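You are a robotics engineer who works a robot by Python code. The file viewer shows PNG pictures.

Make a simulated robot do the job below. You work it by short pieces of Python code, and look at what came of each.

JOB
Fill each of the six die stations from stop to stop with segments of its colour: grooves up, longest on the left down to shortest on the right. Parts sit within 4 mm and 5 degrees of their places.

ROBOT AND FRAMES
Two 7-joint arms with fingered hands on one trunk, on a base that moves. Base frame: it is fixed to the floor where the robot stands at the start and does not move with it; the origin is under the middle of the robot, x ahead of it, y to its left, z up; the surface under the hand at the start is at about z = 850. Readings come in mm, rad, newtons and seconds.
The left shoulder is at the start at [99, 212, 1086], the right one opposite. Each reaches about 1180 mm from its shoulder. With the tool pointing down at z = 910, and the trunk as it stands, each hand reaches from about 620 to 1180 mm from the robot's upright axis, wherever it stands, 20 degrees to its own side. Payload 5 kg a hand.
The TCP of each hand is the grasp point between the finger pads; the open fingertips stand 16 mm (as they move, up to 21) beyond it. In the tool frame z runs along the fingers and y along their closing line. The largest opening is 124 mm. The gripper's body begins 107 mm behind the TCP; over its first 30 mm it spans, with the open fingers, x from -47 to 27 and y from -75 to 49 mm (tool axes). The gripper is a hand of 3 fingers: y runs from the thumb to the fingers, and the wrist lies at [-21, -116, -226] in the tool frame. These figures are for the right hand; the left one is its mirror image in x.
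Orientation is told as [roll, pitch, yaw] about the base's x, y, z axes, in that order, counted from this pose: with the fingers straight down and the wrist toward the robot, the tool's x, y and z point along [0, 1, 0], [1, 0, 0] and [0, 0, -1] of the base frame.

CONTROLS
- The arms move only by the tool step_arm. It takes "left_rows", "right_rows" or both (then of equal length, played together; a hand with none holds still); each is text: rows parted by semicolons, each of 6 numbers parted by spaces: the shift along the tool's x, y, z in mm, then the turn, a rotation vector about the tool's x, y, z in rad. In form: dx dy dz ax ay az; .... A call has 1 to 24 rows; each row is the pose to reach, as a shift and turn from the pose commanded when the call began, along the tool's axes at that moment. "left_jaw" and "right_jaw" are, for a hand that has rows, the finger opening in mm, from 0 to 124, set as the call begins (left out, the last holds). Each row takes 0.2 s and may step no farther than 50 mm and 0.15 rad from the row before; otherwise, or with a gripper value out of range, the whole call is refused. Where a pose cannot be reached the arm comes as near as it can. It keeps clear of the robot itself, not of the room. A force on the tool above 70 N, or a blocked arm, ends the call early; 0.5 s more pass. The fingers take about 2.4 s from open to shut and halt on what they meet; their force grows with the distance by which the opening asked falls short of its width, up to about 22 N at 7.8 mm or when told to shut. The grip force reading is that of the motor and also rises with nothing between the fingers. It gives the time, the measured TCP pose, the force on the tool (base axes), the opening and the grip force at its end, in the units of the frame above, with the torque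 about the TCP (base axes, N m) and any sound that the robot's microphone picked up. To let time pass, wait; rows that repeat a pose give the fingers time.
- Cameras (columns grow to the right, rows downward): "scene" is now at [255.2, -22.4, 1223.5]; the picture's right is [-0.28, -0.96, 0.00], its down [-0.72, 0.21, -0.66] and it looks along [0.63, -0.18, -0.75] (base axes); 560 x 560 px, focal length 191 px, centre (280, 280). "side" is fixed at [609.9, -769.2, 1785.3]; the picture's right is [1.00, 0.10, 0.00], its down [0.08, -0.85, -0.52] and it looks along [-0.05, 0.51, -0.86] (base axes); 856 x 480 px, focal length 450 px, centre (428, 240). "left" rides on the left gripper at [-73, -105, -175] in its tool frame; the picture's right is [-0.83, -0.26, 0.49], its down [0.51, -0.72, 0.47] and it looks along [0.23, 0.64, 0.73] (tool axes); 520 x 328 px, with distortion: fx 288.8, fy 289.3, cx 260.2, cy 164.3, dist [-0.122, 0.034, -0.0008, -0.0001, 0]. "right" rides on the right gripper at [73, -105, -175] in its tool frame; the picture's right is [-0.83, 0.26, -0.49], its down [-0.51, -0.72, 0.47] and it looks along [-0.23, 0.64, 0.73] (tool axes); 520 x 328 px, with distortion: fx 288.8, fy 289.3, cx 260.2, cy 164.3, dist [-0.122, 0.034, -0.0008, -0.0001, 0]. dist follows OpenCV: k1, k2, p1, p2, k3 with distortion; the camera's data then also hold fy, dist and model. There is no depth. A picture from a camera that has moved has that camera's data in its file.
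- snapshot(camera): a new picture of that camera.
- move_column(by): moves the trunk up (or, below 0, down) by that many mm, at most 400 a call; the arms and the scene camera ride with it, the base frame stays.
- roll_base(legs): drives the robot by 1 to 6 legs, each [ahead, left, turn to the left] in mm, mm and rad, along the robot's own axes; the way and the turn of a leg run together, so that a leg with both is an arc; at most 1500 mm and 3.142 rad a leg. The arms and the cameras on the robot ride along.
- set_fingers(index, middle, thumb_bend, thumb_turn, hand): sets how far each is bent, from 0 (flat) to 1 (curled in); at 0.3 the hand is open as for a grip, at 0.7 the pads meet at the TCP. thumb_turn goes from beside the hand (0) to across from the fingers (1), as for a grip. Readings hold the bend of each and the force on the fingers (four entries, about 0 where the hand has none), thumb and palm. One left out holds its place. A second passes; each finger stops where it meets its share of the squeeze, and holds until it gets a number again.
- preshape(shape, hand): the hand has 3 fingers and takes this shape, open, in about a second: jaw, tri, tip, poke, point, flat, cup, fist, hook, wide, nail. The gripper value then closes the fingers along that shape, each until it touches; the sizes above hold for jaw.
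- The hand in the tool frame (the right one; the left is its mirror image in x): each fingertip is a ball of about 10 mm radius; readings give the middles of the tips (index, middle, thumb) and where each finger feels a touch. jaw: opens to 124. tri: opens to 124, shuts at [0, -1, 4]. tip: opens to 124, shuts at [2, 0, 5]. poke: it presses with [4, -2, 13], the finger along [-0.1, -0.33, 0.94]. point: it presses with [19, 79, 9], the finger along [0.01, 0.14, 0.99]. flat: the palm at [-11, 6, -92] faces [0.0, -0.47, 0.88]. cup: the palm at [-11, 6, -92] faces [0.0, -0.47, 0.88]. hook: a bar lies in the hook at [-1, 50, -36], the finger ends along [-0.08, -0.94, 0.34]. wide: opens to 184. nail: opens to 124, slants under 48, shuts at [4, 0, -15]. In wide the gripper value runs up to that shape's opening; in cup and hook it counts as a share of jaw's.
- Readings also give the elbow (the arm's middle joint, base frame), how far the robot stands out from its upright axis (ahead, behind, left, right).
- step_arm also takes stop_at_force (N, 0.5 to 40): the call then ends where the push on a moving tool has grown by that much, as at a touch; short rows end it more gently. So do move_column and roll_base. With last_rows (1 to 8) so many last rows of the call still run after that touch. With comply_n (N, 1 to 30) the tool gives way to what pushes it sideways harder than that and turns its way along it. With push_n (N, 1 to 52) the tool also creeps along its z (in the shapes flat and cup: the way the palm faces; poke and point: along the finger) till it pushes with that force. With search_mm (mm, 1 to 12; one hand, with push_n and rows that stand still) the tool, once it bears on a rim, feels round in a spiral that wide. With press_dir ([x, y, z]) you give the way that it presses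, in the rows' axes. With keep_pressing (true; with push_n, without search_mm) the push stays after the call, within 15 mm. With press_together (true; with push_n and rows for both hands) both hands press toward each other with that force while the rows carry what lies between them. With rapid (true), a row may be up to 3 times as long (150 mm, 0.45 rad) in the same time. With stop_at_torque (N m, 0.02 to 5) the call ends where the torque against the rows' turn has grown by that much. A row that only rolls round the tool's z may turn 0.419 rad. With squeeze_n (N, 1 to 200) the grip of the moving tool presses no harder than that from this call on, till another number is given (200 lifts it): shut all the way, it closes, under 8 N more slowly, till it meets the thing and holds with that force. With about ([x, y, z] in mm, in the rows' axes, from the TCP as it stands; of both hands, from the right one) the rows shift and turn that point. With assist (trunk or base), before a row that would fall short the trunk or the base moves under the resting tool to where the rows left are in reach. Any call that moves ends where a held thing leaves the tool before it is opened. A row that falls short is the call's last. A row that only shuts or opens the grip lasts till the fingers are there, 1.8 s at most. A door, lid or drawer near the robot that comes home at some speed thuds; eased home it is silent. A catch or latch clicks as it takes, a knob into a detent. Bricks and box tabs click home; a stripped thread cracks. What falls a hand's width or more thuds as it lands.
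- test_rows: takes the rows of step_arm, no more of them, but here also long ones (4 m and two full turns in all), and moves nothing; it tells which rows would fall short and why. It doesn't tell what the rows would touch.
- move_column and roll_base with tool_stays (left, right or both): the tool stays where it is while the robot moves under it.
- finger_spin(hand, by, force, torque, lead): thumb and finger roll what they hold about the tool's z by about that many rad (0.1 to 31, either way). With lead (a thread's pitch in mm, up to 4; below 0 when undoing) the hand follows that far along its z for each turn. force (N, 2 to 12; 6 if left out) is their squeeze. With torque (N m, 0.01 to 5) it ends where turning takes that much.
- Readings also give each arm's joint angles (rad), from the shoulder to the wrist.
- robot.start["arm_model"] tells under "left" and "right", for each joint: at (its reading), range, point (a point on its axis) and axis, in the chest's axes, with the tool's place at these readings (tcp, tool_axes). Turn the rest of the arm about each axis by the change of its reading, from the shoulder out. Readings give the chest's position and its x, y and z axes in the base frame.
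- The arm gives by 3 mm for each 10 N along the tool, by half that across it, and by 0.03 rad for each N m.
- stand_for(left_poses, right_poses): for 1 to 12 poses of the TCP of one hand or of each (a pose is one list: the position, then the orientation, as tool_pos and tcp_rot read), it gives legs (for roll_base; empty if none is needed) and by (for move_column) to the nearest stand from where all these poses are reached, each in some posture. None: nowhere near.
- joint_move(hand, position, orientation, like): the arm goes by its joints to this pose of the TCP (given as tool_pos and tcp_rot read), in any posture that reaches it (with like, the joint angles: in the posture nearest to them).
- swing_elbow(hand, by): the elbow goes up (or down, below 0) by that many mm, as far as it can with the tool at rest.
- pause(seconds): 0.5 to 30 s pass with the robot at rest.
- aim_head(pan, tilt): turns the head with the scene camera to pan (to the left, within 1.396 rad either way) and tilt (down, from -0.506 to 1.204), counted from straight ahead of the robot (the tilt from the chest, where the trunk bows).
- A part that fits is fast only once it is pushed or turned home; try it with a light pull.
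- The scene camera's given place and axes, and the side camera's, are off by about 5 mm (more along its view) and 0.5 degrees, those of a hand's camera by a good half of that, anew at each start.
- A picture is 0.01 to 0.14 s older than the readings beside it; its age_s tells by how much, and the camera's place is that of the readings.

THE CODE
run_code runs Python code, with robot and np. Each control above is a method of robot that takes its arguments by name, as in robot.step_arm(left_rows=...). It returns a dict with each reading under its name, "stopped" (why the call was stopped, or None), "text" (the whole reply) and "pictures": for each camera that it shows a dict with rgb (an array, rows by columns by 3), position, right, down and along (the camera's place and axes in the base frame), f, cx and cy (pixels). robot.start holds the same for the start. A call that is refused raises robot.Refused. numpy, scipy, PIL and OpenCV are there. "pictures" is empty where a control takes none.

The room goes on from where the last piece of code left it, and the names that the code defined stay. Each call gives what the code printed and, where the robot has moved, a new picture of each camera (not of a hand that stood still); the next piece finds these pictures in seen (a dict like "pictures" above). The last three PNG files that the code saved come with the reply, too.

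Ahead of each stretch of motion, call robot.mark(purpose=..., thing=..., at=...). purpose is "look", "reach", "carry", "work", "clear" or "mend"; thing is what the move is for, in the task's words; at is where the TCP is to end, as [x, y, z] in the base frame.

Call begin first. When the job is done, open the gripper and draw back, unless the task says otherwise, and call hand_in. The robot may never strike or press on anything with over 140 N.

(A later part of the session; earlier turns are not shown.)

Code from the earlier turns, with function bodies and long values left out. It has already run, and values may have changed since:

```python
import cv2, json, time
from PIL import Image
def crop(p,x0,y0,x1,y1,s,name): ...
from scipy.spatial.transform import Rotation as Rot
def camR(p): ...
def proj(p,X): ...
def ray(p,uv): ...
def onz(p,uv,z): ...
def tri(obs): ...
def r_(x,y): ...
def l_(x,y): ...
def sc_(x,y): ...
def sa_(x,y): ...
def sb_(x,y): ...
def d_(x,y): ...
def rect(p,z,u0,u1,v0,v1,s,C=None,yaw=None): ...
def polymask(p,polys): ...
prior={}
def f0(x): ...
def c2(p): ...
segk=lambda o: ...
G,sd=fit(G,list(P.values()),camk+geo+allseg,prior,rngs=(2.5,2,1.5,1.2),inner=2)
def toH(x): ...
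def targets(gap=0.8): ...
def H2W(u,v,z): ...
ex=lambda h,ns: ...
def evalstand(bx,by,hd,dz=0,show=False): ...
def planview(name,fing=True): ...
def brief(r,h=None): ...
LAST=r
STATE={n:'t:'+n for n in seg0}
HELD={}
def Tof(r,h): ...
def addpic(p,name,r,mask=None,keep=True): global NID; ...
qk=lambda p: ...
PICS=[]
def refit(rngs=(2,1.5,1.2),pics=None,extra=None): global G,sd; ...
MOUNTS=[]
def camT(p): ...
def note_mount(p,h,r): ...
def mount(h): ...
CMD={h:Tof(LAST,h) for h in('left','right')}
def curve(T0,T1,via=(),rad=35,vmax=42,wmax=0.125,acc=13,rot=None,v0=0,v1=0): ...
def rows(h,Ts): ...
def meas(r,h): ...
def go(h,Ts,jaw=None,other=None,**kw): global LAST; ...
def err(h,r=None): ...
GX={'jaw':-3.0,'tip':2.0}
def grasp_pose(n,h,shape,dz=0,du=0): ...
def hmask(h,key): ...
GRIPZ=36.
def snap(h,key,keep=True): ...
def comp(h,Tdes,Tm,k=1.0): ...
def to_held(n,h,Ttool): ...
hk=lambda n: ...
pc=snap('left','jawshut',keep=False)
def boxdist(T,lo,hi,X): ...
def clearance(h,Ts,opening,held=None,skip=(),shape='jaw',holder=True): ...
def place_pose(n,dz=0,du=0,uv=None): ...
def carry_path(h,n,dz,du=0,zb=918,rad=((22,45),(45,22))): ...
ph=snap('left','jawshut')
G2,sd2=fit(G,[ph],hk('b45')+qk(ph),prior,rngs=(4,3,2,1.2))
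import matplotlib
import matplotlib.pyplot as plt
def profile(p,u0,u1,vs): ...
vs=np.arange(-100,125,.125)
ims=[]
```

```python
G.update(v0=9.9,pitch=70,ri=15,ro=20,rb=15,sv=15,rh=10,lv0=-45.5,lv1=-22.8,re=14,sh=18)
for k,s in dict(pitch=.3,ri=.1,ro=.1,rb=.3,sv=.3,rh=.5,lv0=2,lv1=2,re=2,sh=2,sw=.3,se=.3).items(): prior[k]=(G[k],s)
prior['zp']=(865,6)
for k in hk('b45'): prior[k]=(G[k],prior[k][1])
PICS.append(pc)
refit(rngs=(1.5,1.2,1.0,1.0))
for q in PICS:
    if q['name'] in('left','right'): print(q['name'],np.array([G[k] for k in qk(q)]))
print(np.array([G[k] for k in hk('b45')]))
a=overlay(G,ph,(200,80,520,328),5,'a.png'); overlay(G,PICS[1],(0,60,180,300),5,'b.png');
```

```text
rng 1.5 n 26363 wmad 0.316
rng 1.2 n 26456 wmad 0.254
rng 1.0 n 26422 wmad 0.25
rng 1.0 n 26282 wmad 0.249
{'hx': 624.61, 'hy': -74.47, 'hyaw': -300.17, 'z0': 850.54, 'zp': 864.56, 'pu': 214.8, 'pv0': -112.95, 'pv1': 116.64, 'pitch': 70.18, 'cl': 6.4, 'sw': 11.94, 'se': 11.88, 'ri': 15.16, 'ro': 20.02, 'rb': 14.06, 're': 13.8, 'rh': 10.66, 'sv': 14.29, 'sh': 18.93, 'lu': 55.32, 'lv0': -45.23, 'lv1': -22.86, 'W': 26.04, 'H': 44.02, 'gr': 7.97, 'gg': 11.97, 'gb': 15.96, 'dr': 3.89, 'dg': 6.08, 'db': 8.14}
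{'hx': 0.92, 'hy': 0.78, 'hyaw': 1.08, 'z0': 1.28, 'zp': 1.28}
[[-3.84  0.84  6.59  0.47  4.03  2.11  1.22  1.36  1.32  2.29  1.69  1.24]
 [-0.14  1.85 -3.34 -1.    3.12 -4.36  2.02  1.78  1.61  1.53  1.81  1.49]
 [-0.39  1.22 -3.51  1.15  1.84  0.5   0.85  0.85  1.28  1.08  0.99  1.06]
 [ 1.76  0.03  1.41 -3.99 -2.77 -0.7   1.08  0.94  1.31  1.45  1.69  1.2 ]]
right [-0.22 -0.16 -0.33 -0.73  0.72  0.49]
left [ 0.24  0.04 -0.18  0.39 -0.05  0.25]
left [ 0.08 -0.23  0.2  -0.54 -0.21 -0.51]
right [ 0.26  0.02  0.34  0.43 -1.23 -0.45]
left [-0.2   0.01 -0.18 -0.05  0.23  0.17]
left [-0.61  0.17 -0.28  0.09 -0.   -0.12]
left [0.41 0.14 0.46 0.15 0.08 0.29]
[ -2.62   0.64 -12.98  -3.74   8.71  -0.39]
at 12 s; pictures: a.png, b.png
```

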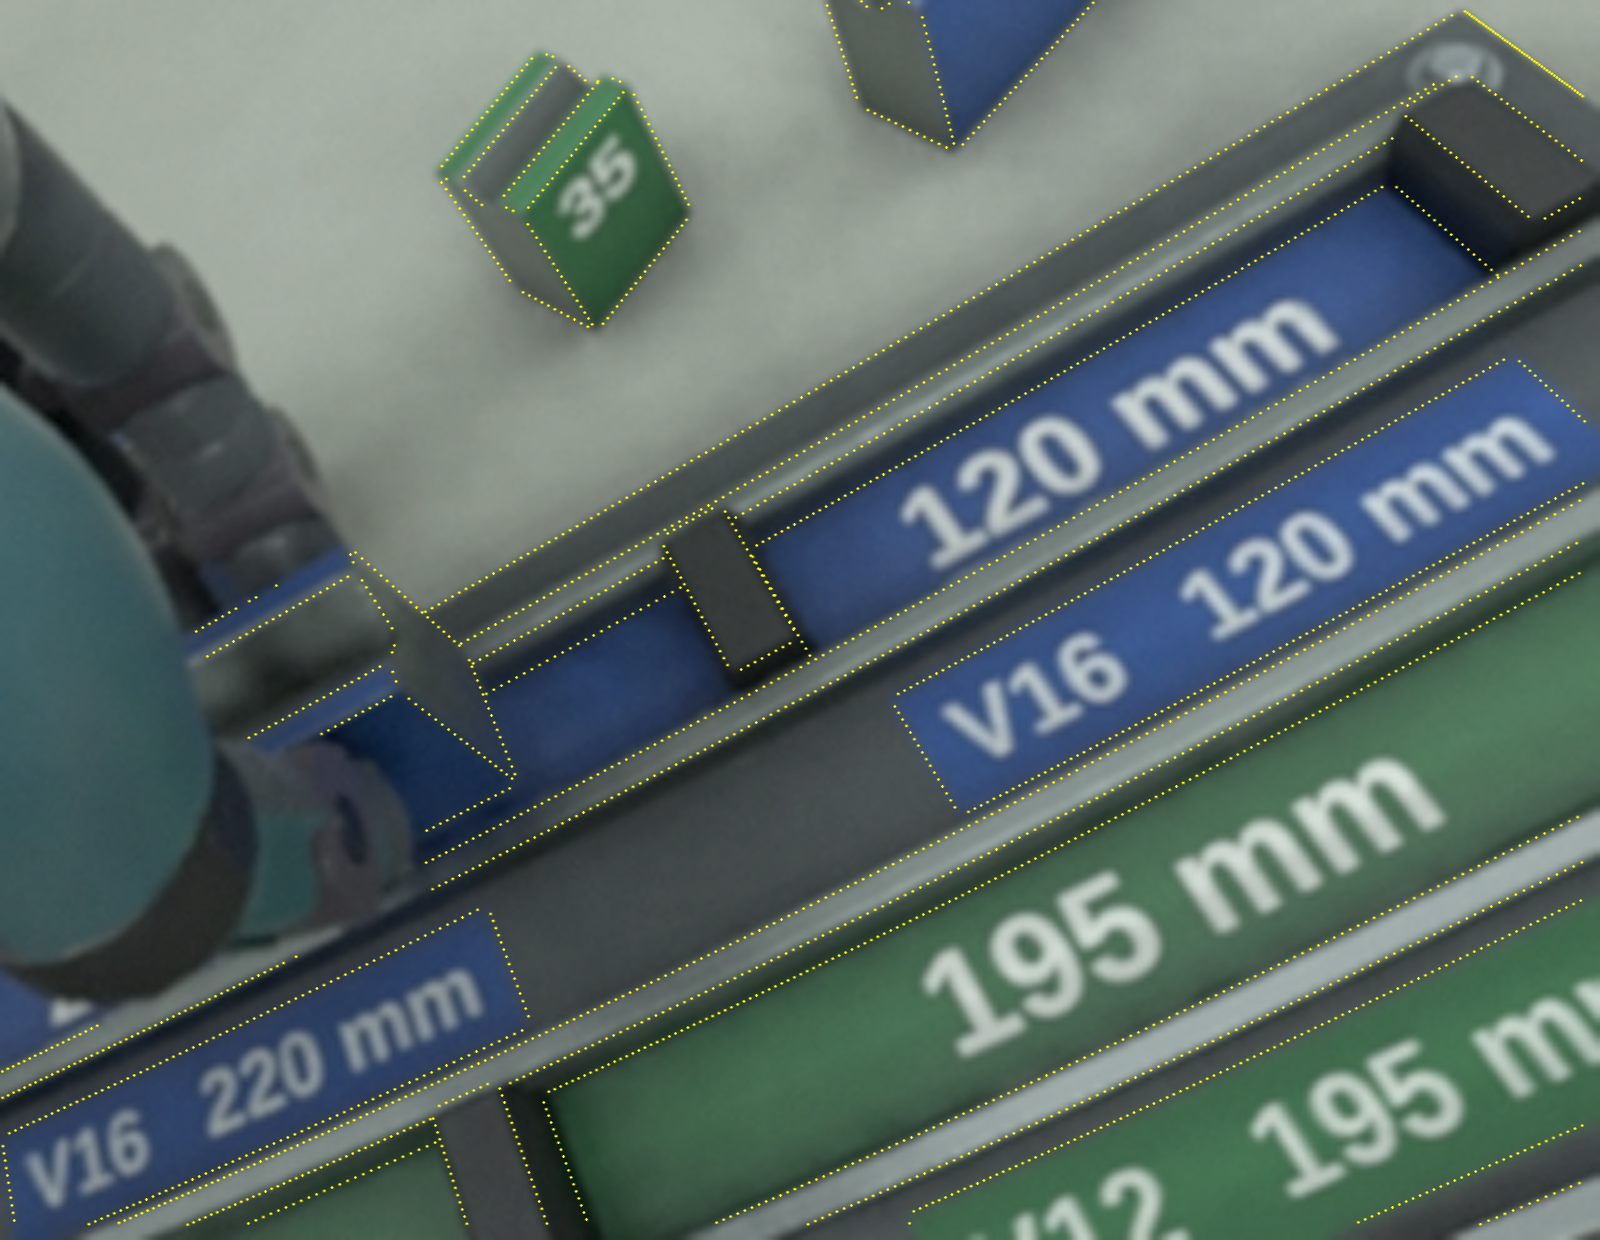

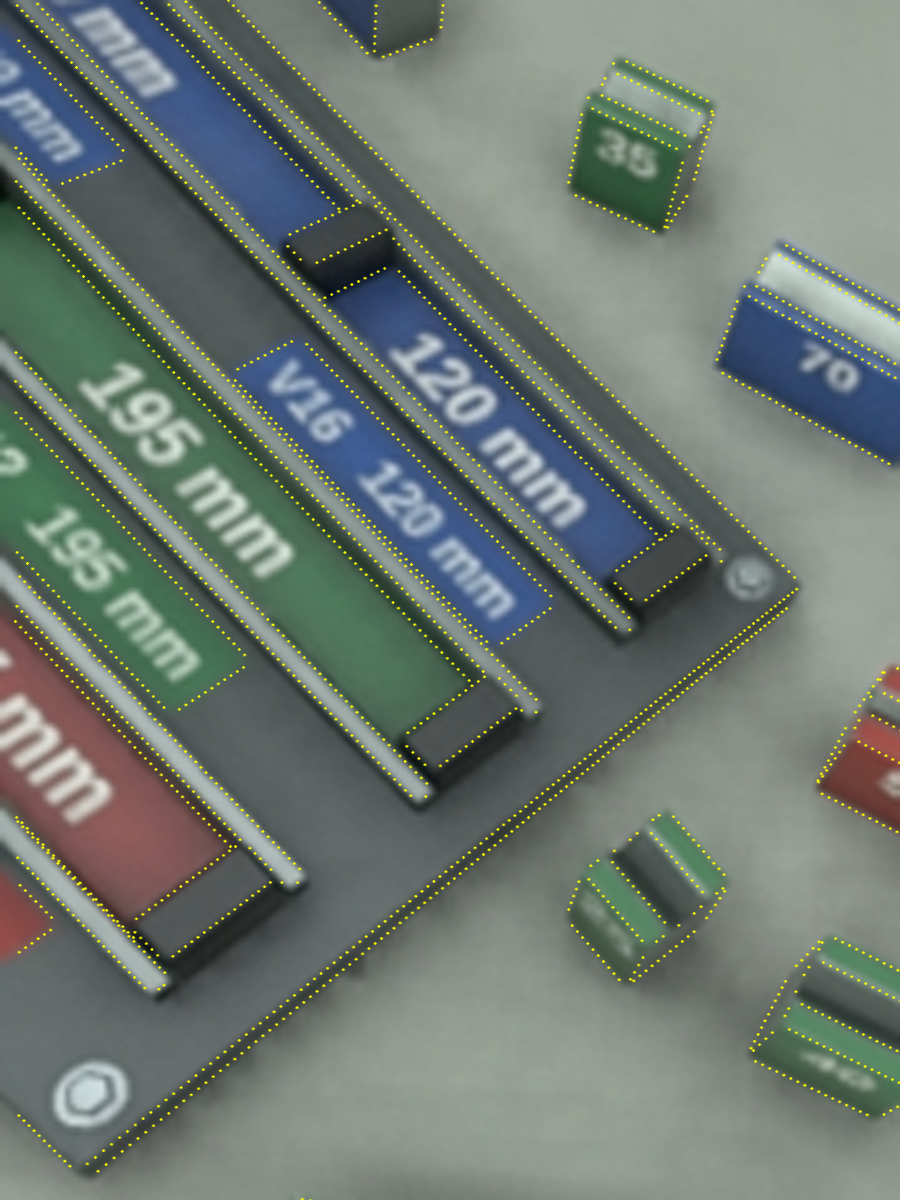

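```python
TG=targets()
def segH(h,n,Tt): 
    T=np.linalg.inv(obj_T(G,'holder'))@Tt@heldT(G,'h:'+n); return T[:3,3]-[*TG[n],G['zp']],1000*Rot.from_matrix(T[:3,:3]).as_rotvec()
def lower_path(h,n,Tm,k=0.8,over=1.2,du0=0,uv=None):
    Tf=comp(h,place_pose(n,uv=uv),Tm,k); Tf[2,3]=place_pose(n)[2,3]
    T0=CMD[h]; H0=T0[2,3]-Tf[2,3]; zs=[]; z=H0
    while z>-over+1e-6:
        step=min(5,max(1.2,(z-1)*.55)); z=max(z-step,-over); zs.append(z)
    rv=Rot.from_matrix(T0[:3,:3].T@Tf[:3,:3]).as_rotvec(); eu=obj_T(G,'holder')[:3,0]; out=[]
    sm=lambda x:(lambda t:t*t*(3-2*t))(np.clip(x,0,1))
    for z in zs:
        a=sm((H0-z)/min(10,H0-14)); b=1-sm((40-z)/18) if H0>40 else 0
        T=np.eye(4); T[:3,:3]=T0[:3,:3]@Rot.from_rotvec(rv*a).as_matrix()
        T[:3,3]=T0[:3,3]*(1-a)+(Tf[:3,3]+eu*du0*b)*a; T[2,3]=Tf[2,3]+z; out.append(T)
    return out
Tm=toolT(G,ph); print(segH('left','b45',Tm),Tm[:3,3]-CMD['left'][:3,3])
Ts=lower_path('left','b45',Tm,over=2.0); print(len(Ts),Ts[-1][:3,3])
r=go('left',Ts,stop_at_force=5); brief(r,'left'); print(r['text'][:300])
pl=snap('left','jawshut',keep=False)
G2,sd2=fit(G,[pl],hk('b45')+qk(pl),prior,rngs=(2,1.2),verbose=False); 
print(np.array([G2[k] for k in hk('b45')]),np.array([G2[k] for k in qk(pl)]),segH('left','b45',toolT(G2,pl)),pl['tool'][:3,3])
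overlay(G2,pl,(215,160,385,290),6,'a.png');
```

```text
(array([ 0.21, -4.41, 27.33]), array([-1.16,  1.68, -5.37])) [-1.22 -0.2   0.06]
10 [705.5  -84.63 897.55]
left pos [703.8 -84.1 902.1] rot [-0.006, -0.003, -0.297] F [-0.1, 0.1, -2.0] M [-0.01, -0.01, -0.01] w 20.0 21.7 tips [[-7.9, 19.1, 4.3], [14.5, 19.1, 4.7], [-0.2, -20.8, 2.7]] ff [13.2, 7.7, 0.0, 0.1, 21.1, 0.0] q [1.99, 0.62, -1.22, 1.91, 0.87, -1.6, 1.17]
t 14.2 stopped stopped in row 8 (left hand): the force on the tool changed by as much as was asked; the commanded pose now lies on the row's line, as far along as the tool got
time_s: 14.2
left_tool_pos: [703.8, -84.1, 902.1]
left_tcp_rot: [-0.006, -0.003, -0.297]
left_ft_force: [-0.1, 0.1, -2.0]
left_wrist_torque: [-0.01, -0.01, -0.01]
left_grip_width: 20.0
left_grasp_force: 21.7
left_shape: jaw
left_bend: [0.64, 0.64, 0.63, 1.0]
left_finger forces: [13.2, 7.7, 0.0, 0.1,
[ -2.82   0.78 -12.98   0.25  14.86  -3.98] [-0.   -0.4  -0.67 -0.39  0.11  0.45] (array([-0.15,  0.14,  3.67]), array([-0.56,  2.39,  3.52])) [704.7  -84.38 903.88]
at 14 s; pictures: scene, left, side, a.png
```

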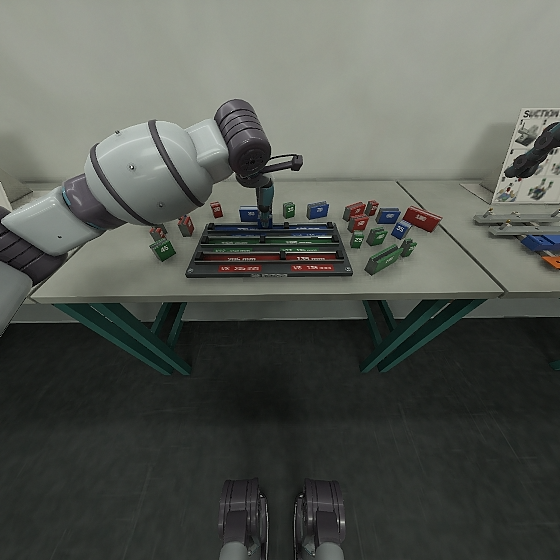

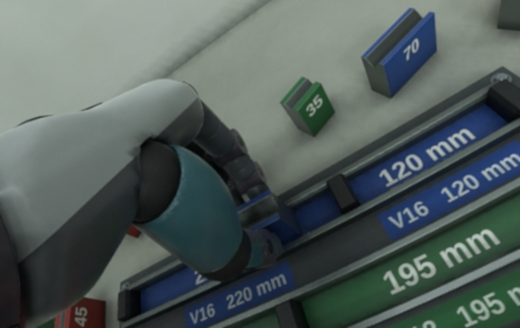

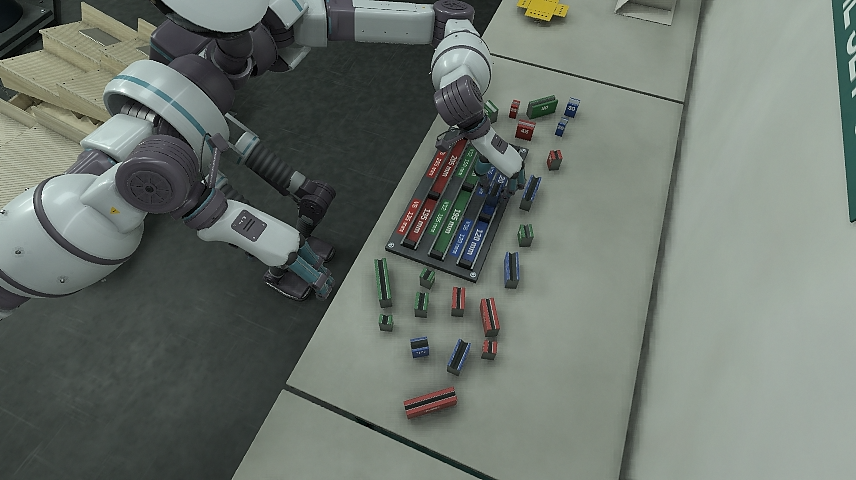

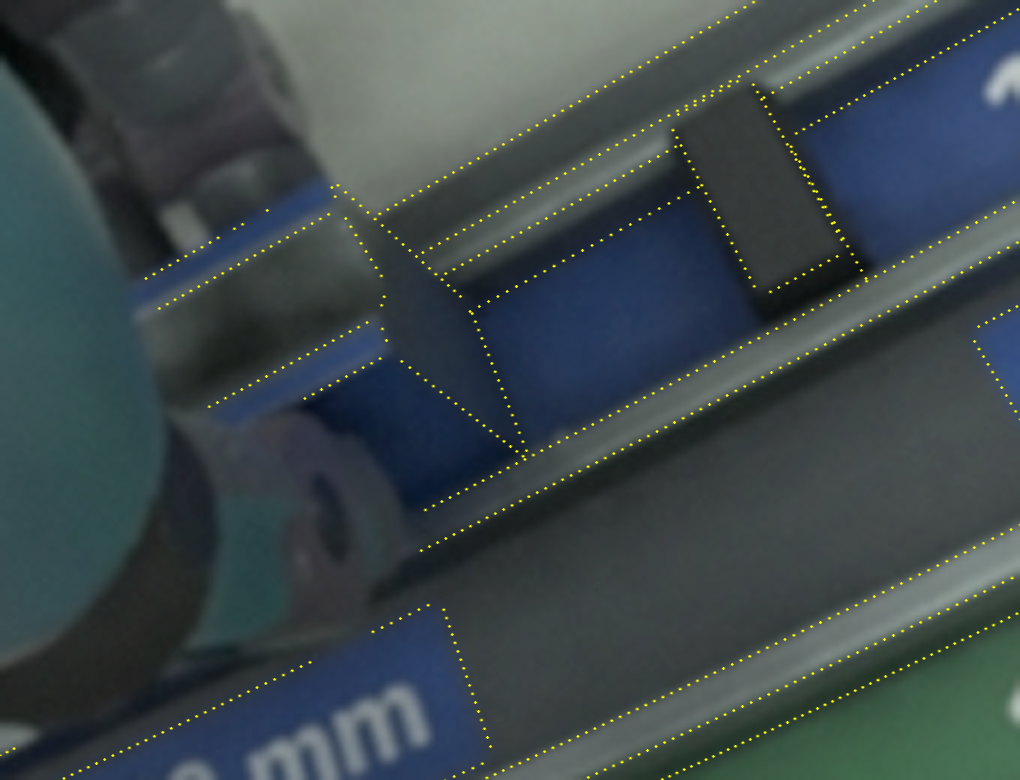

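```python
T=camT(seen['left'])@np.linalg.inv(mount('left')); print(T[:3,3],seen['left']['age_s'],pl['age_s'],pl['position'],seen['left']['position'])
print(np.array([m[:3,3] for m in MOUNTS]))
print([ (t[2,3]).round(1) for t in Ts])
print(robot.test_rows(left_rows='0 0 0 0 0 0')['text'])
print(LAST['text'][-700:])
```

```text
[704.7  -84.38 903.88] 0.039 0.039 [ 582.3 -122.9 1079.5] [ 582.3 -122.9 1079.5]
[[  73.02 -105.18 -175.27]
 [  73.34 -105.84 -175.13]
 [  73.62 -106.37 -175.37]
 [  72.96 -106.42 -174.19]
 [  73.16 -104.41 -176.65]
 [  75.12 -104.89 -174.69]
 [  75.12 -104.89 -174.69]
 [  72.89 -104.82 -176.41]
 [  73.72 -104.29 -177.27]]
[np.float64(921.8), np.float64(916.8), np.float64(911.8), np.float64(906.8), np.float64(903.4), np.float64(901.8), np.float64(900.6), np.float64(899.4), np.float64(898.2), np.float64(897.6)]
every row is in reach
left fingertips at the last pose, as now bent (base frame): [[721.0, -98.0, 898.0], [728.0, -76.0, 898.0], [685.0, -79.0, 900.0]]

right_fingertips: [[8.3, 70.9, 3.7], [-16.1, 72.4, 5.1], [-0.2, -71.7, 1.8]]
right_joint angles: [0.73, 1.648, 0.487, 2.258, 1.583, -1.484, 0.724]
right_elbow: [-154.7, -577.8, 1144.2]
left joints allow a turn about the tool's z of: [3.84, -2.269]
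trunk travel left (down, up): [-276.0, 288.0]
robot x, y, heading: [-59.4, 116.3, -0.315]
stands out: [857.0, 297.0, 550.0, 772.0]
chest position: [18.2, 86.6, 1098.6]
chest axes: [[0.7675, -0.2515, -0.5896], [0.3113, 0.9503, -0.0001], [0.5604, -0.1835, 0.8077]]
head pan, tilt: [0.0, 0.85]
stopped in row 8 (left hand): the force on the tool changed by as much as was asked; the commanded pose now lies on the row's line, as far along as the tool got
at 14 s; pictures: scene, side
```

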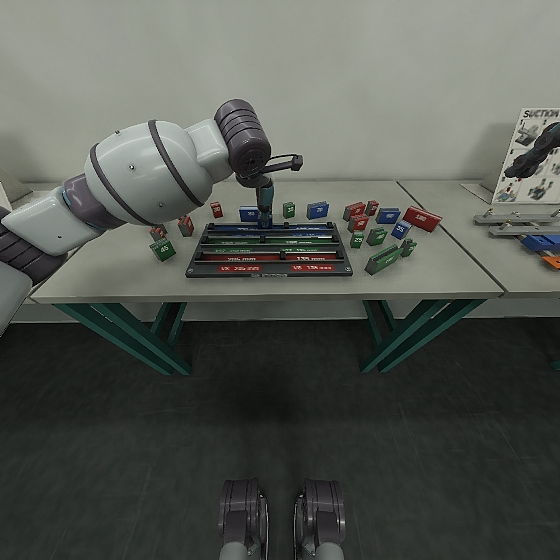

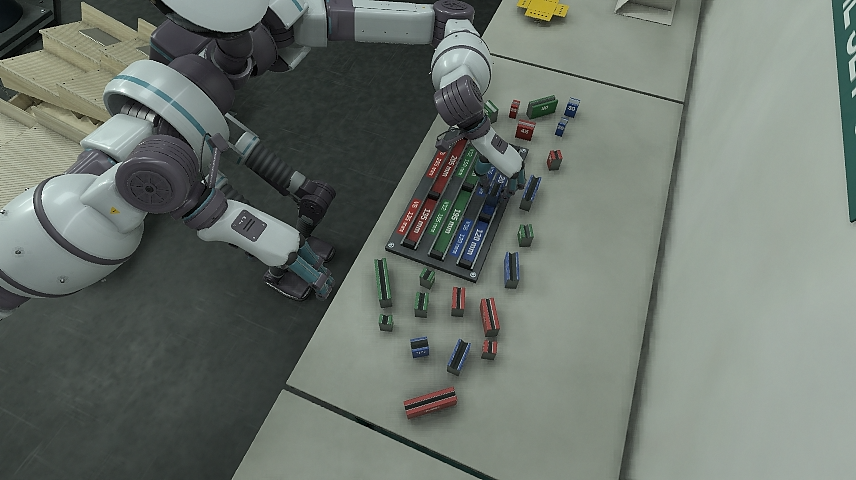

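```python
CMD['left']=pl['tool'].copy(); CMD['left'][:3,:3]=Ts[-1][:3,:3]; CMD['left'][:2,3]=Ts[-1][:2,3]; CMD['left'][2,3]=903.0
def to_placed(n,Tt,g=None):
    g=g or G; o='p:'+n; T=np.linalg.inv(obj_T(G,'holder'))@Tt@heldT(g,'h:'+n)
    G[o+'x'],G[o+'y'],G[o+'a']=float(T[0,3]),float(T[1,3]),float(1000*Rot.from_matrix(T[:3,:3]).as_rotvec()[2])
    for k,s in zip(segk(o),(1.5,1.5,30)): prior[k]=(G[k],s)
    STATE[n]=o; HELD.pop('h:'+n,None)
PICS.append(pl)
robot.mark(purpose='clear',thing='blue 45 segment',at=CMD['left'][:3,3].round(1).tolist())
r=go('left',[CMD['left']],jaw=46); brief(r,'left')
to_placed('b45',toolT(G2,pl),G2)
po=snap('left','jaw48')
G['zs']=1.5; prior['zs']=(1,2)
G2,sd2=fit(G,[po],segk('p:b45')+['zs']+qk(po),prior,rngs=(3,2,1.2)); print([round(G2[k],2) for k in segk('p:b45')+['zs']],[round(sd2[k],2) for k in segk('p:b45')+['zs']],TG['b45'],np.array([G2[k] for k in qk(po)]),po['tool'][:3,3])
overlay(G2,po,(215,160,385,290),6,'a.png'); 
```

```text
left pos [703.8 -84.1 902.1] rot [-0.006, -0.003, -0.297] F [-0.8, 0.3, 0.4] M [0.0, 0.0, 0.01] w 45.8 0.0 tips [[-8.6, 32.8, 5.1], [14.9, 33.1, 5.0], [0.4, -33.6, 3.3]] ff [0.0, 0.0, 0.0, 0.0, 0.0, 0.0] q [1.99, 0.62, -1.22, 1.91, 0.87, -1.6, 1.17]
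t 15.7 stopped None
rng 3 n 2602 wmad 0.565
rng 2 n 2581 wmad 0.396
rng 1.2 n 2426 wmad 0.301
[-16.82, 80.62, -4.57, 1.72] [0.54, 0.85, 17.32, 1.41] [-16.27  80.08] [ 0.01 -0.38 -0.64 -0.41  0.15  0.39] [704.61 -84.38 903.69]
at 16 s; pictures: scene, left, side, a.png
```

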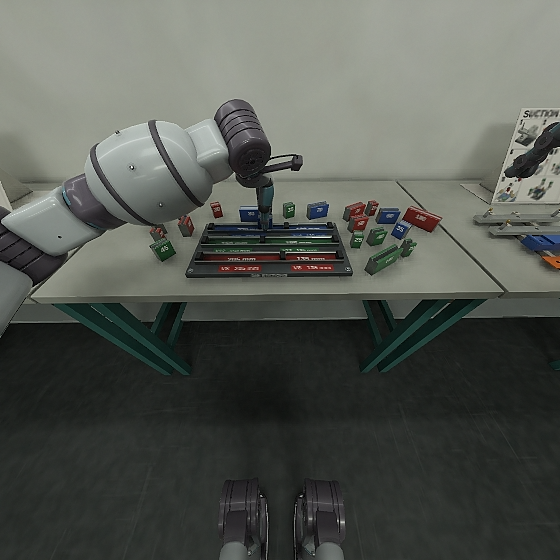

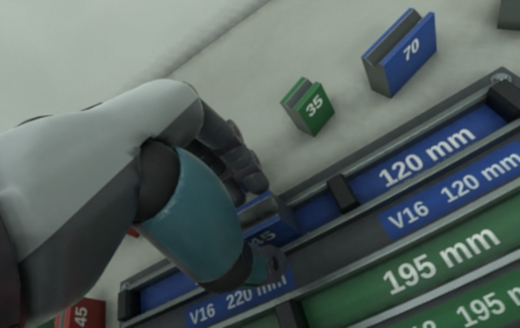

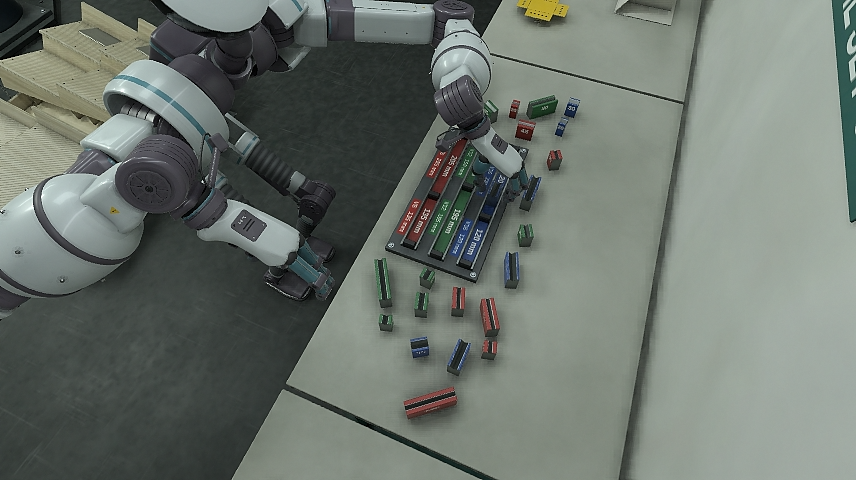

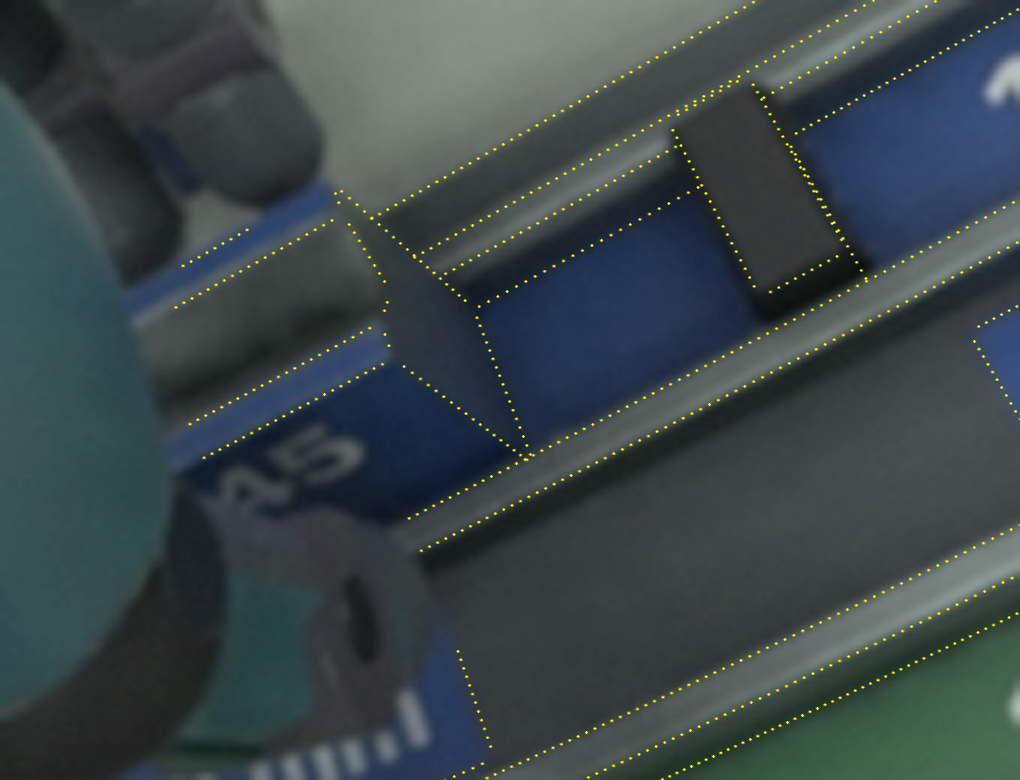

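```python
G.update({k:G2[k] for k in segk('p:b45')+['zs']+qk(po)})
for q in PICS:
    for i,k in enumerate(qk(q)): prior[k]=(0,.55 if i<3 else 1.2)
def snap(h,key,keep=True):
    p=robot.snapshot(camera=h)['pictures'][h]; note_mount(p,h,LAST)
    p=addpic(p,h,LAST,hmask(h,key),keep); p['tool']=camT(p)@np.linalg.inv(mount(h)); p['pivot']=p['tool'][:3,3].copy()
    for i,k in enumerate(qk(p)): prior[k]=(0,.55 if i<3 else 1.2)
    return p
SHAPE={'left':'jaw','right':'jaw'}; OPEN=46
def grasp_pose(n,h,dz=0):
    o='t:'+n; T=pose([G[o+'x'],G[o+'y'],G['z0']+GRIPZ+dz],[0,0,G[o+'a']/1000]); L=float(n[1:])
    gx=GX['tip'] if SHAPE[h]=='tip' else (-3. if L<60 else 0.)
    T[:3,3]-=T[:3,0]*gx*(1 if h=='right' else -1)+T[:3,1]*GY[h]; return T
GY={'left':0.3,'right':0.}
def zoom(p,g=None,name='a.png',s=5):
    box=(205,135,375,300) if p['name']=='left' else (145,135,315,300)
    return overlay(g or G,p,box,s,name)
def reach_path(h,n,dz=45,zc=948,rad=((24,50),(60,20))):
    T1=grasp_pose(n,h,dz); T0=CMD[h]; via=[]
    if zc-T0[2,3]>5: via.append(np.r_[T0[:2,3],zc])
    d=T1[:2,3]-T0[:2,3]; d=d/np.linalg.norm(d)
    via.append(np.r_[T1[:2,3]-d*12,max(zc,T0[2,3]*.3+zc*.7)])
    return curve(T0,T1,via=via,rad=rad[-len(via):],vmax=42,acc=13)
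def look_seg(h,n):
    global G,PRE
    p=snap(h,SHAPE[h]+'48'); o='t:'+n; old=np.array([G[k] for k in segk(o)]); pr=dict(prior)
    for k,s in zip(segk(o),(1.2,1.2,50)): pr[k]=(G[k],s)
    G,s_=fit(G,[p],segk(o)+qk(p),pr,rngs=(2.5,1.8,1.2),verbose=False); d=np.array([G[k] for k in segk(o)])-old
    print('look',n,'shift',d,'sd',np.array([s_[k] for k in segk(o)]),'q',np.array([G[k] for k in qk(p)]),'mad',round(G['_mad'],2),'err',toolT(G,p)[:3,3]-CMD[h][:3,3]); PRE=p
    return d
def reach(h,n,**kw):
    Ts=reach_path(h,n,**kw); c=clearance(h,Ts,OPEN,shape=SHAPE[h]); print(len(Ts),c); assert c[0][0]>4 and len(Ts)<=24
    t=robot.test_rows(**{h+'_rows':rows(h,Ts)})['text']; assert t.startswith('every row'),t
    robot.mark(purpose='reach',thing=nm(n),at=grasp_pose(n,h)[:3,3].round(1).tolist())
    r=go(h,Ts,jaw=OPEN); brief(r,h); assert not r['stopped']
    return look_seg(h,n)
nm=lambda n:{'r':'red','g':'green','b':'blue'}[n[0]]+' '+n[1:]+' segment'
reach('left','g80'); zoom(PRE);
```

```text
13 [(9.1, 'b45', 0.25), (17.2, 'holder', 0.25), (24.9, 'b80', 0.25)]
left pos [838.1 254.  931. ] rot [-0.003, 0.001, -1.119] F [0.2, -0.8, 0.2] M [0.02, -0.02, 0.01] w 46.0 0.1 tips [[-8.6, 32.8, 5.1], [14.9, 33.1, 5.0], [0.4, -33.6, 3.3]] ff [0.0, 0.0, 0.0, 0.1, 0.0, 0.1] q [1.9, 1.11, -0.99, 1.52, 1.69, -1.28, -0.44]
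t 18.6 stopped None
look g80 shift [ 0.45 -0.27 -0.78] sd [0.33 0.22 7.07] q [ 1.09  1.64 -0.37 -0.81 -0.69 -1.68] mad 0.29 err [ 0.35  2.28 -0.92]
at 19 s; pictures: scene, left, side, a.png
```

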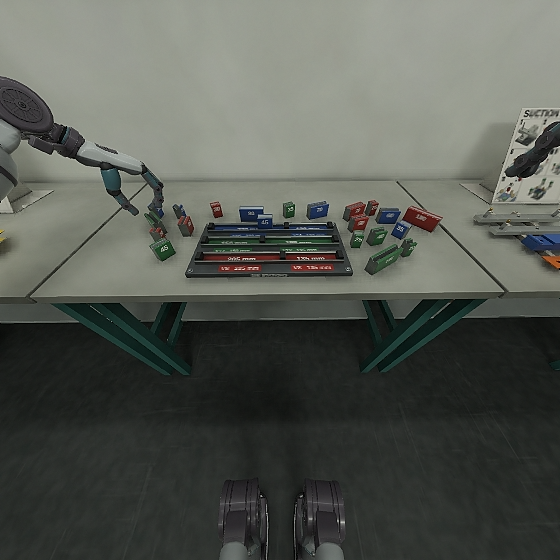

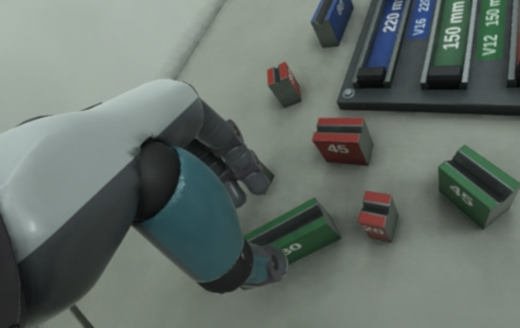

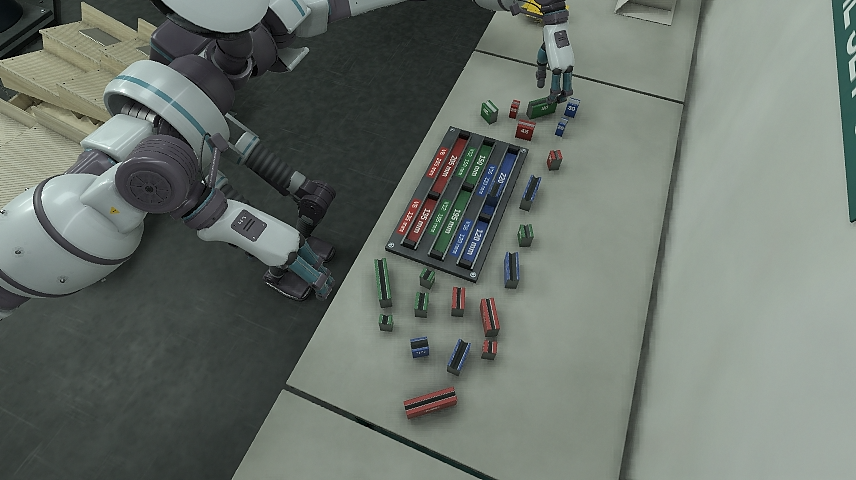

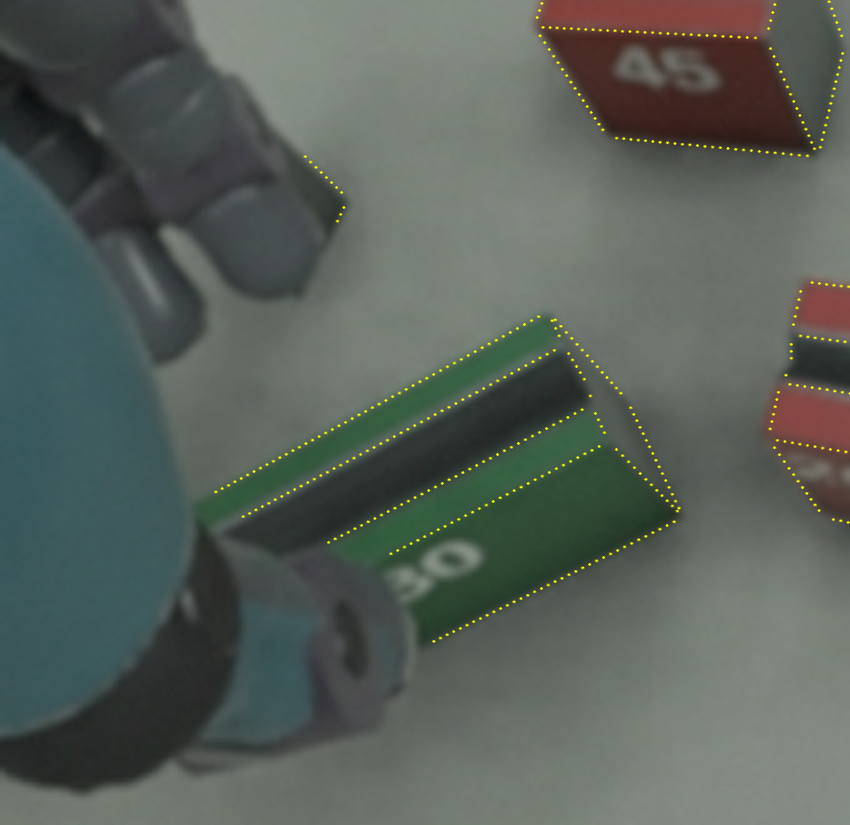

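```python
refit(rngs=(1.5,1.2))
def toolplane(p,Tt,x=0,s=4):
    Y,Z=np.meshgrid(np.arange(-130,110,1/s),np.arange(-120,40,1/s)); W=tf(Tt,np.c_[np.full(Y.size,x),Y.ravel(),Z.ravel()])
    uv=(pj(p,cam(G,p),W).reshape(*Y.shape,2)-.5).astype(np.float32)
    im=cv2.remap(p['rgb'],uv[...,0],uv[...,1],cv2.INTER_CUBIC); im=(255*(im/255.)**.7).astype(np.uint8)
    for y in range(-120,110,20):
        for z in range(-120,40,20): cv2.circle(im,((y+130)*s,(z+120)*s),2,(255,255,0),-1)
        cv2.putText(im,str(y),((y+130)*s-10,12),0,.4,(255,255,0),1)
    for sg in(-1,1): cv2.rectangle(im,((sg*57+130)*s,(112)*s),((sg*83+130)*s,156*s),(255,0,0),1)
    for tp in LAST['left_fingertips']: cv2.circle(im,(int((tp[1]+130)*s),int((tp[2]+120)*s)),9*s,(255,0,255),1)
    return im
ps=dict(seen['scene'],name='scene')
Image.fromarray(toolplane(ps,toolT(G,PRE))).save('a.png')
```

```text
rng 1.5 n 33579 wmad 0.283
rng 1.2 n 32612 wmad 0.245
{'hx': 622.94, 'hy': -74.53, 'hyaw': -300.57, 'z0': 851.67, 'zp': 865.63, 'pu': 214.58, 'pv0': -112.74, 'pv1': 116.61, 'pitch': 70.09, 'cl': 6.3, 'sw': 11.79, 'se': 11.77, 'ri': 15.22, 'ro': 20.03, 'rb': 13.97, 're': 13.73, 'rh': 11.08, 'sv': 13.9, 'sh': 18.96, 'lu': 55.25, 'lv0': -45.1, 'lv1': -22.86, 'W': 26.03, 'H': 44.01, 'gr': 7.95, 'gg': 11.95, 'gb': 15.93, 'dr': 3.84, 'dg': 6.19, 'db': 8.35}
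{'hx': 0.62, 'hy': 0.59, 'hyaw': 1.07, 'z0': 1.17, 'zp': 1.17}
[[-3.47  1.14  5.38  0.35  3.74  1.92  1.21  1.34  1.23  2.26  1.69  1.29]
 [-0.75  1.32 -3.09 -1.25  3.97 -4.93  1.94  1.69  1.56  1.48  1.74  1.45]
 [ 0.16  1.72 -4.99  0.84  1.74  0.6   0.72  0.72  1.06  1.02  0.89  0.94]
 [ 1.74  0.32 -0.05 -3.22 -2.78 -0.62  1.07  0.91  1.21  1.49  1.69  1.26]]
at 19 s; pictures: a.png
```

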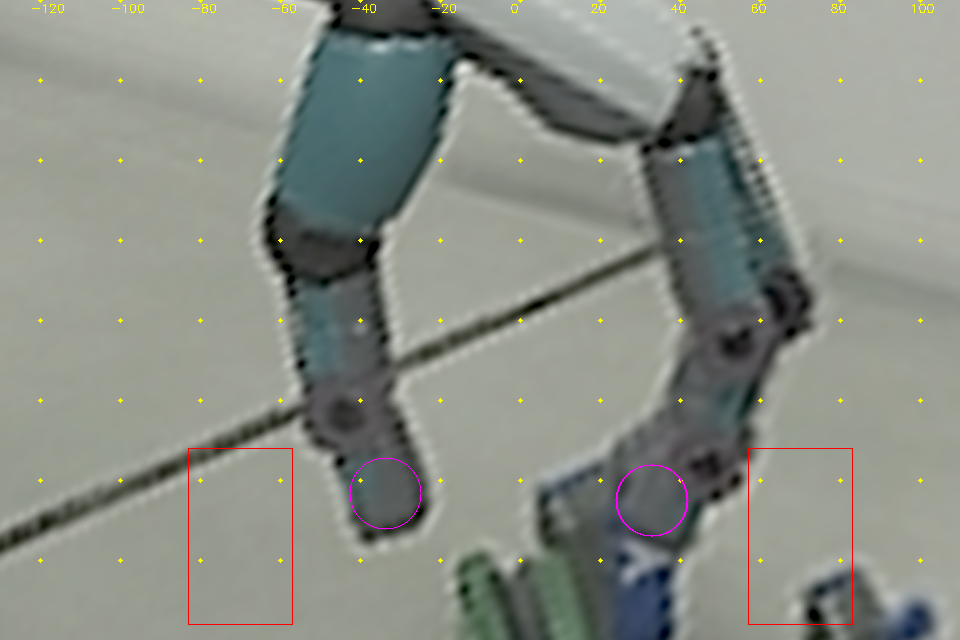

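```python
print(np.array([G[k] for k in hk('b45')]),np.array([G[k] for k in qk(PRE)]))
OPEN=40; GY['left']=-0.3
def clearance(h,Ts,opening,held=None,skip=(),shape='jaw',holder=True):
    sx=1 if h=='right' else -1; y=opening/2+10
    xs=(8.5,-16) if shape=='jaw' else (2,)
    sph=[(0,-y,3,9.5),(0,-y-11,-21,10.5),(0,-y-15,-58,15)]+[(x*sx,y+dy,z,10) for x in xs for dy,z in((0,5),(10.5,-11.5),(20,-41))]
    sph=np.array(sph,float); pts_=sph[:,:3]; rad=sph[:,3]
    if held:
        L=float(held[1:])/2; g=np.array([[u,v,z] for u in np.linspace(-L,L,int(L/3)+2) for v in(-13,0,13) for z in(0,15,30,44)])
        pts_=np.r_[pts_,tf(heldT(G,'h:'+held),g)]; rad=np.r_[rad,np.zeros(len(g))]
    TT=[CMD[h]]+list(Ts); X=[];idx=[]
    for i in range(len(Ts)):
        a,b=tf(TT[i],pts_),tf(TT[i+1],pts_)
        for t in(.25,.5,.75,1): X.append(a+(b-a)*t); idx+=[i+t]*len(a)
    X=np.vstack(X); R_=np.tile(rad,len(X)//len(rad)); out=[]
    for n,o in STATE.items():
        if n==held or n in skip or o[0]=='h': continue
        L=float(n[1:])/2; d=boxdist(obj_T(G,o),(-L,-13,0),(L,13,44),X)-R_; out.append((round(float(d.min()),1),n,idx[d.argmin()]))
    if holder:
        d=np.min([boxdist(obj_T(G,'holder'),lo,hi,X)-R_ for lo,hi in holder_model(G)[1]],0); out.append((round(float(d.min()),1),'holder',idx[d.argmin()]))
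    return sorted(out)[:3]
ZG={}
def grab(h,n,k=0.6,**kw):
    global G,PC
    Ts=curve(CMD[h],comp(h,grasp_pose(n,h),toolT(G,PRE),k),vmax=20,acc=8); c=clearance(h,Ts,OPEN,shape=SHAPE[h]); print(c); assert c[0][0]>2.5
    r=go(h,Ts); assert not r['stopped'] and np.linalg.norm(r[h+'_ft_force'])<4,r['text']
    r=go(h,[CMD[h]],jaw=0,**kw); brief(r,h); assert 16<r[h+'_grip_width']<27
    p=snap(h,SHAPE[h]+'shut'); o=STATE[n]
    p['objs']=[x for x in p['objs']]; m0=p['mask']
    G,_=fit(G,[p],qk(p),prior,rngs=(2.5,1.5),objs=[x for x in p['objs'] if x!=o],verbose=False)
    to_held(n,h,toolT(G,p)); p['objs']=['holder']+list(STATE.values()); p['held']=dict(HELD); prior['h:'+n+'z']=(G['h:'+n+'z'],.4)
    old=np.array([G[k] for k in hk(n)]); ZG[n]=toolT(G,p)[2,3]-G['z0']
    G,_=fit(G,[p],hk(n)+qk(p),prior,rngs=(2.5,1.8,1.2),verbose=False); PC=p
    print('held',old,'->',np.array([G[k] for k in hk(n)]),'q',np.array([G[k] for k in qk(p)]),'mad',round(G['_mad'],2))
def place_pose(n,dz=0,du=0,uv=None):
    u,v=TG[n] if uv is None else uv
    T=np.eye(4); T[:3,3]=[u+du,v,G['zp']+G['zs']+dz]
    Hh=heldT(G,'h:'+n); Tt=obj_T(G,'holder')@T@np.linalg.inv(Hh)
    return Tt
def segH(h,n,Tt): 
    T=np.linalg.inv(obj_T(G,'holder'))@Tt@heldT(G,'h:'+n); return T[:3,3]-[*TG[n],G['zp']+G['zs']],1000*Rot.from_matrix(T[:3,:3]).as_rotvec()
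def carry(h,n,dz,du=0,zb=920,rad=((22,45),(45,22))):
    global G,PH
    Ts=carry_path(h,n,dz,du,zb,rad); c=clearance(h,Ts,22,n,shape=SHAPE[h]); print(len(Ts),c); assert c[0][0]>4 and len(Ts)<=24
    t=robot.test_rows(**{h+'_rows':rows(h,Ts)})['text']; assert t.startswith('every row'),t
    robot.mark(purpose='carry',thing=nm(n),at=place_pose(n)[:3,3].round(1).tolist())
    r=go(h,Ts); brief(r,h); assert not r['stopped']
    look_held(h,n)
def look_held(h,n):
    global G,PH
    PH=p=snap(h,SHAPE[h]+'shut'); pr=dict(prior)
    for k,s in zip(hk(n),(1.,.8,.6,25,40,25)): pr[k]=(G[k],s)
    G,s_=fit(G,[p],hk(n)+qk(p),pr,rngs=(3,2,1.2),verbose=False)
    print('held',np.array([G[k] for k in hk(n)]),'sd',np.array([s_[k] for k in hk(n)]),'q',np.array([G[k] for k in qk(p)]),'mad',round(G['_mad'],2))
    print('seg vs place',segH(h,n,toolT(G,p)),'err',toolT(G,p)[:3,3]-CMD[h][:3,3])
TG=targets()
grab('left','g80'); a=zoom(PC,name=None,s=4)
carry('left','g80',26); Image.fromarray(np.hstack([a,zoom(PH,name=None,s=4)])).save('a.png')
```

```text
[ -2.42   0.05 -13.16   7.41  13.7   -3.75] [ 0.17  0.46  0.24 -0.36 -0.14 -0.24]
[(6.5, 'g80', 5), (21.0, 'b20', 5), (33.2, 'b30', 3)]
left pos [836.3 251.2 887.2] rot [-0.004, 0.002, -1.115] F [0.3, -1.7, -0.1] M [-0.08, 0.01, -0.01] w 19.6 21.7 tips [[-7.5, 17.7, 5.4], [15.7, 18.9, 5.1], [0.2, -22.5, 3.2]] ff [14.9, 6.4, 0.0, 0.1, 19.3, 0.0] q [1.83, 1.11, -0.99, 1.54, 1.68, -1.22, -0.46]
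t 21.9 stopped None
held [ -0.95  -1.07 -13.88   0.85   3.25  -2.97] -> [ -1.18  -1.04 -13.83   3.49  -2.15  -5.58] q [-0.62  0.89  0.37 -0.8   0.2   0.04] mad 0.23
12 [(9.1, 'holder', 12), (24.2, 'r20', 3.5), (24.4, 'r45', 4.75)]
left pos [675.4  56.  930. ] rot [0.004, 0.004, -0.301] F [-0.7, -0.3, -6.5] M [-0.03, 0.01, -0.01] w 18.6 22.2 tips [[-7.5, 16.6, 5.4], [14.5, 18.2, 5.1], [0.2, -22.5, 3.2]] ff [13.4, 5.7, 0.0, 0.1, 19.3, 0.0] q [1.97, 0.92, -1.14, 2.14, 0.99, -1.59, 1.11]
t 24.8 stopped None
held [ -1.11  -1.41 -13.91   8.3    8.91 -18.42] sd [ 0.45  0.46  0.54 11.81 18.29 12.99] q [ 0.06  0.36 -0.49  0.47 -0.1  -1.04] mad 0.29
seg vs place (array([ 0.66,  0.27, 26.81]), array([  5.85,  13.52, -18.02])) err [ 0.19 -1.04  0.88]
at 25 s; pictures: scene, left, side, a.png
```

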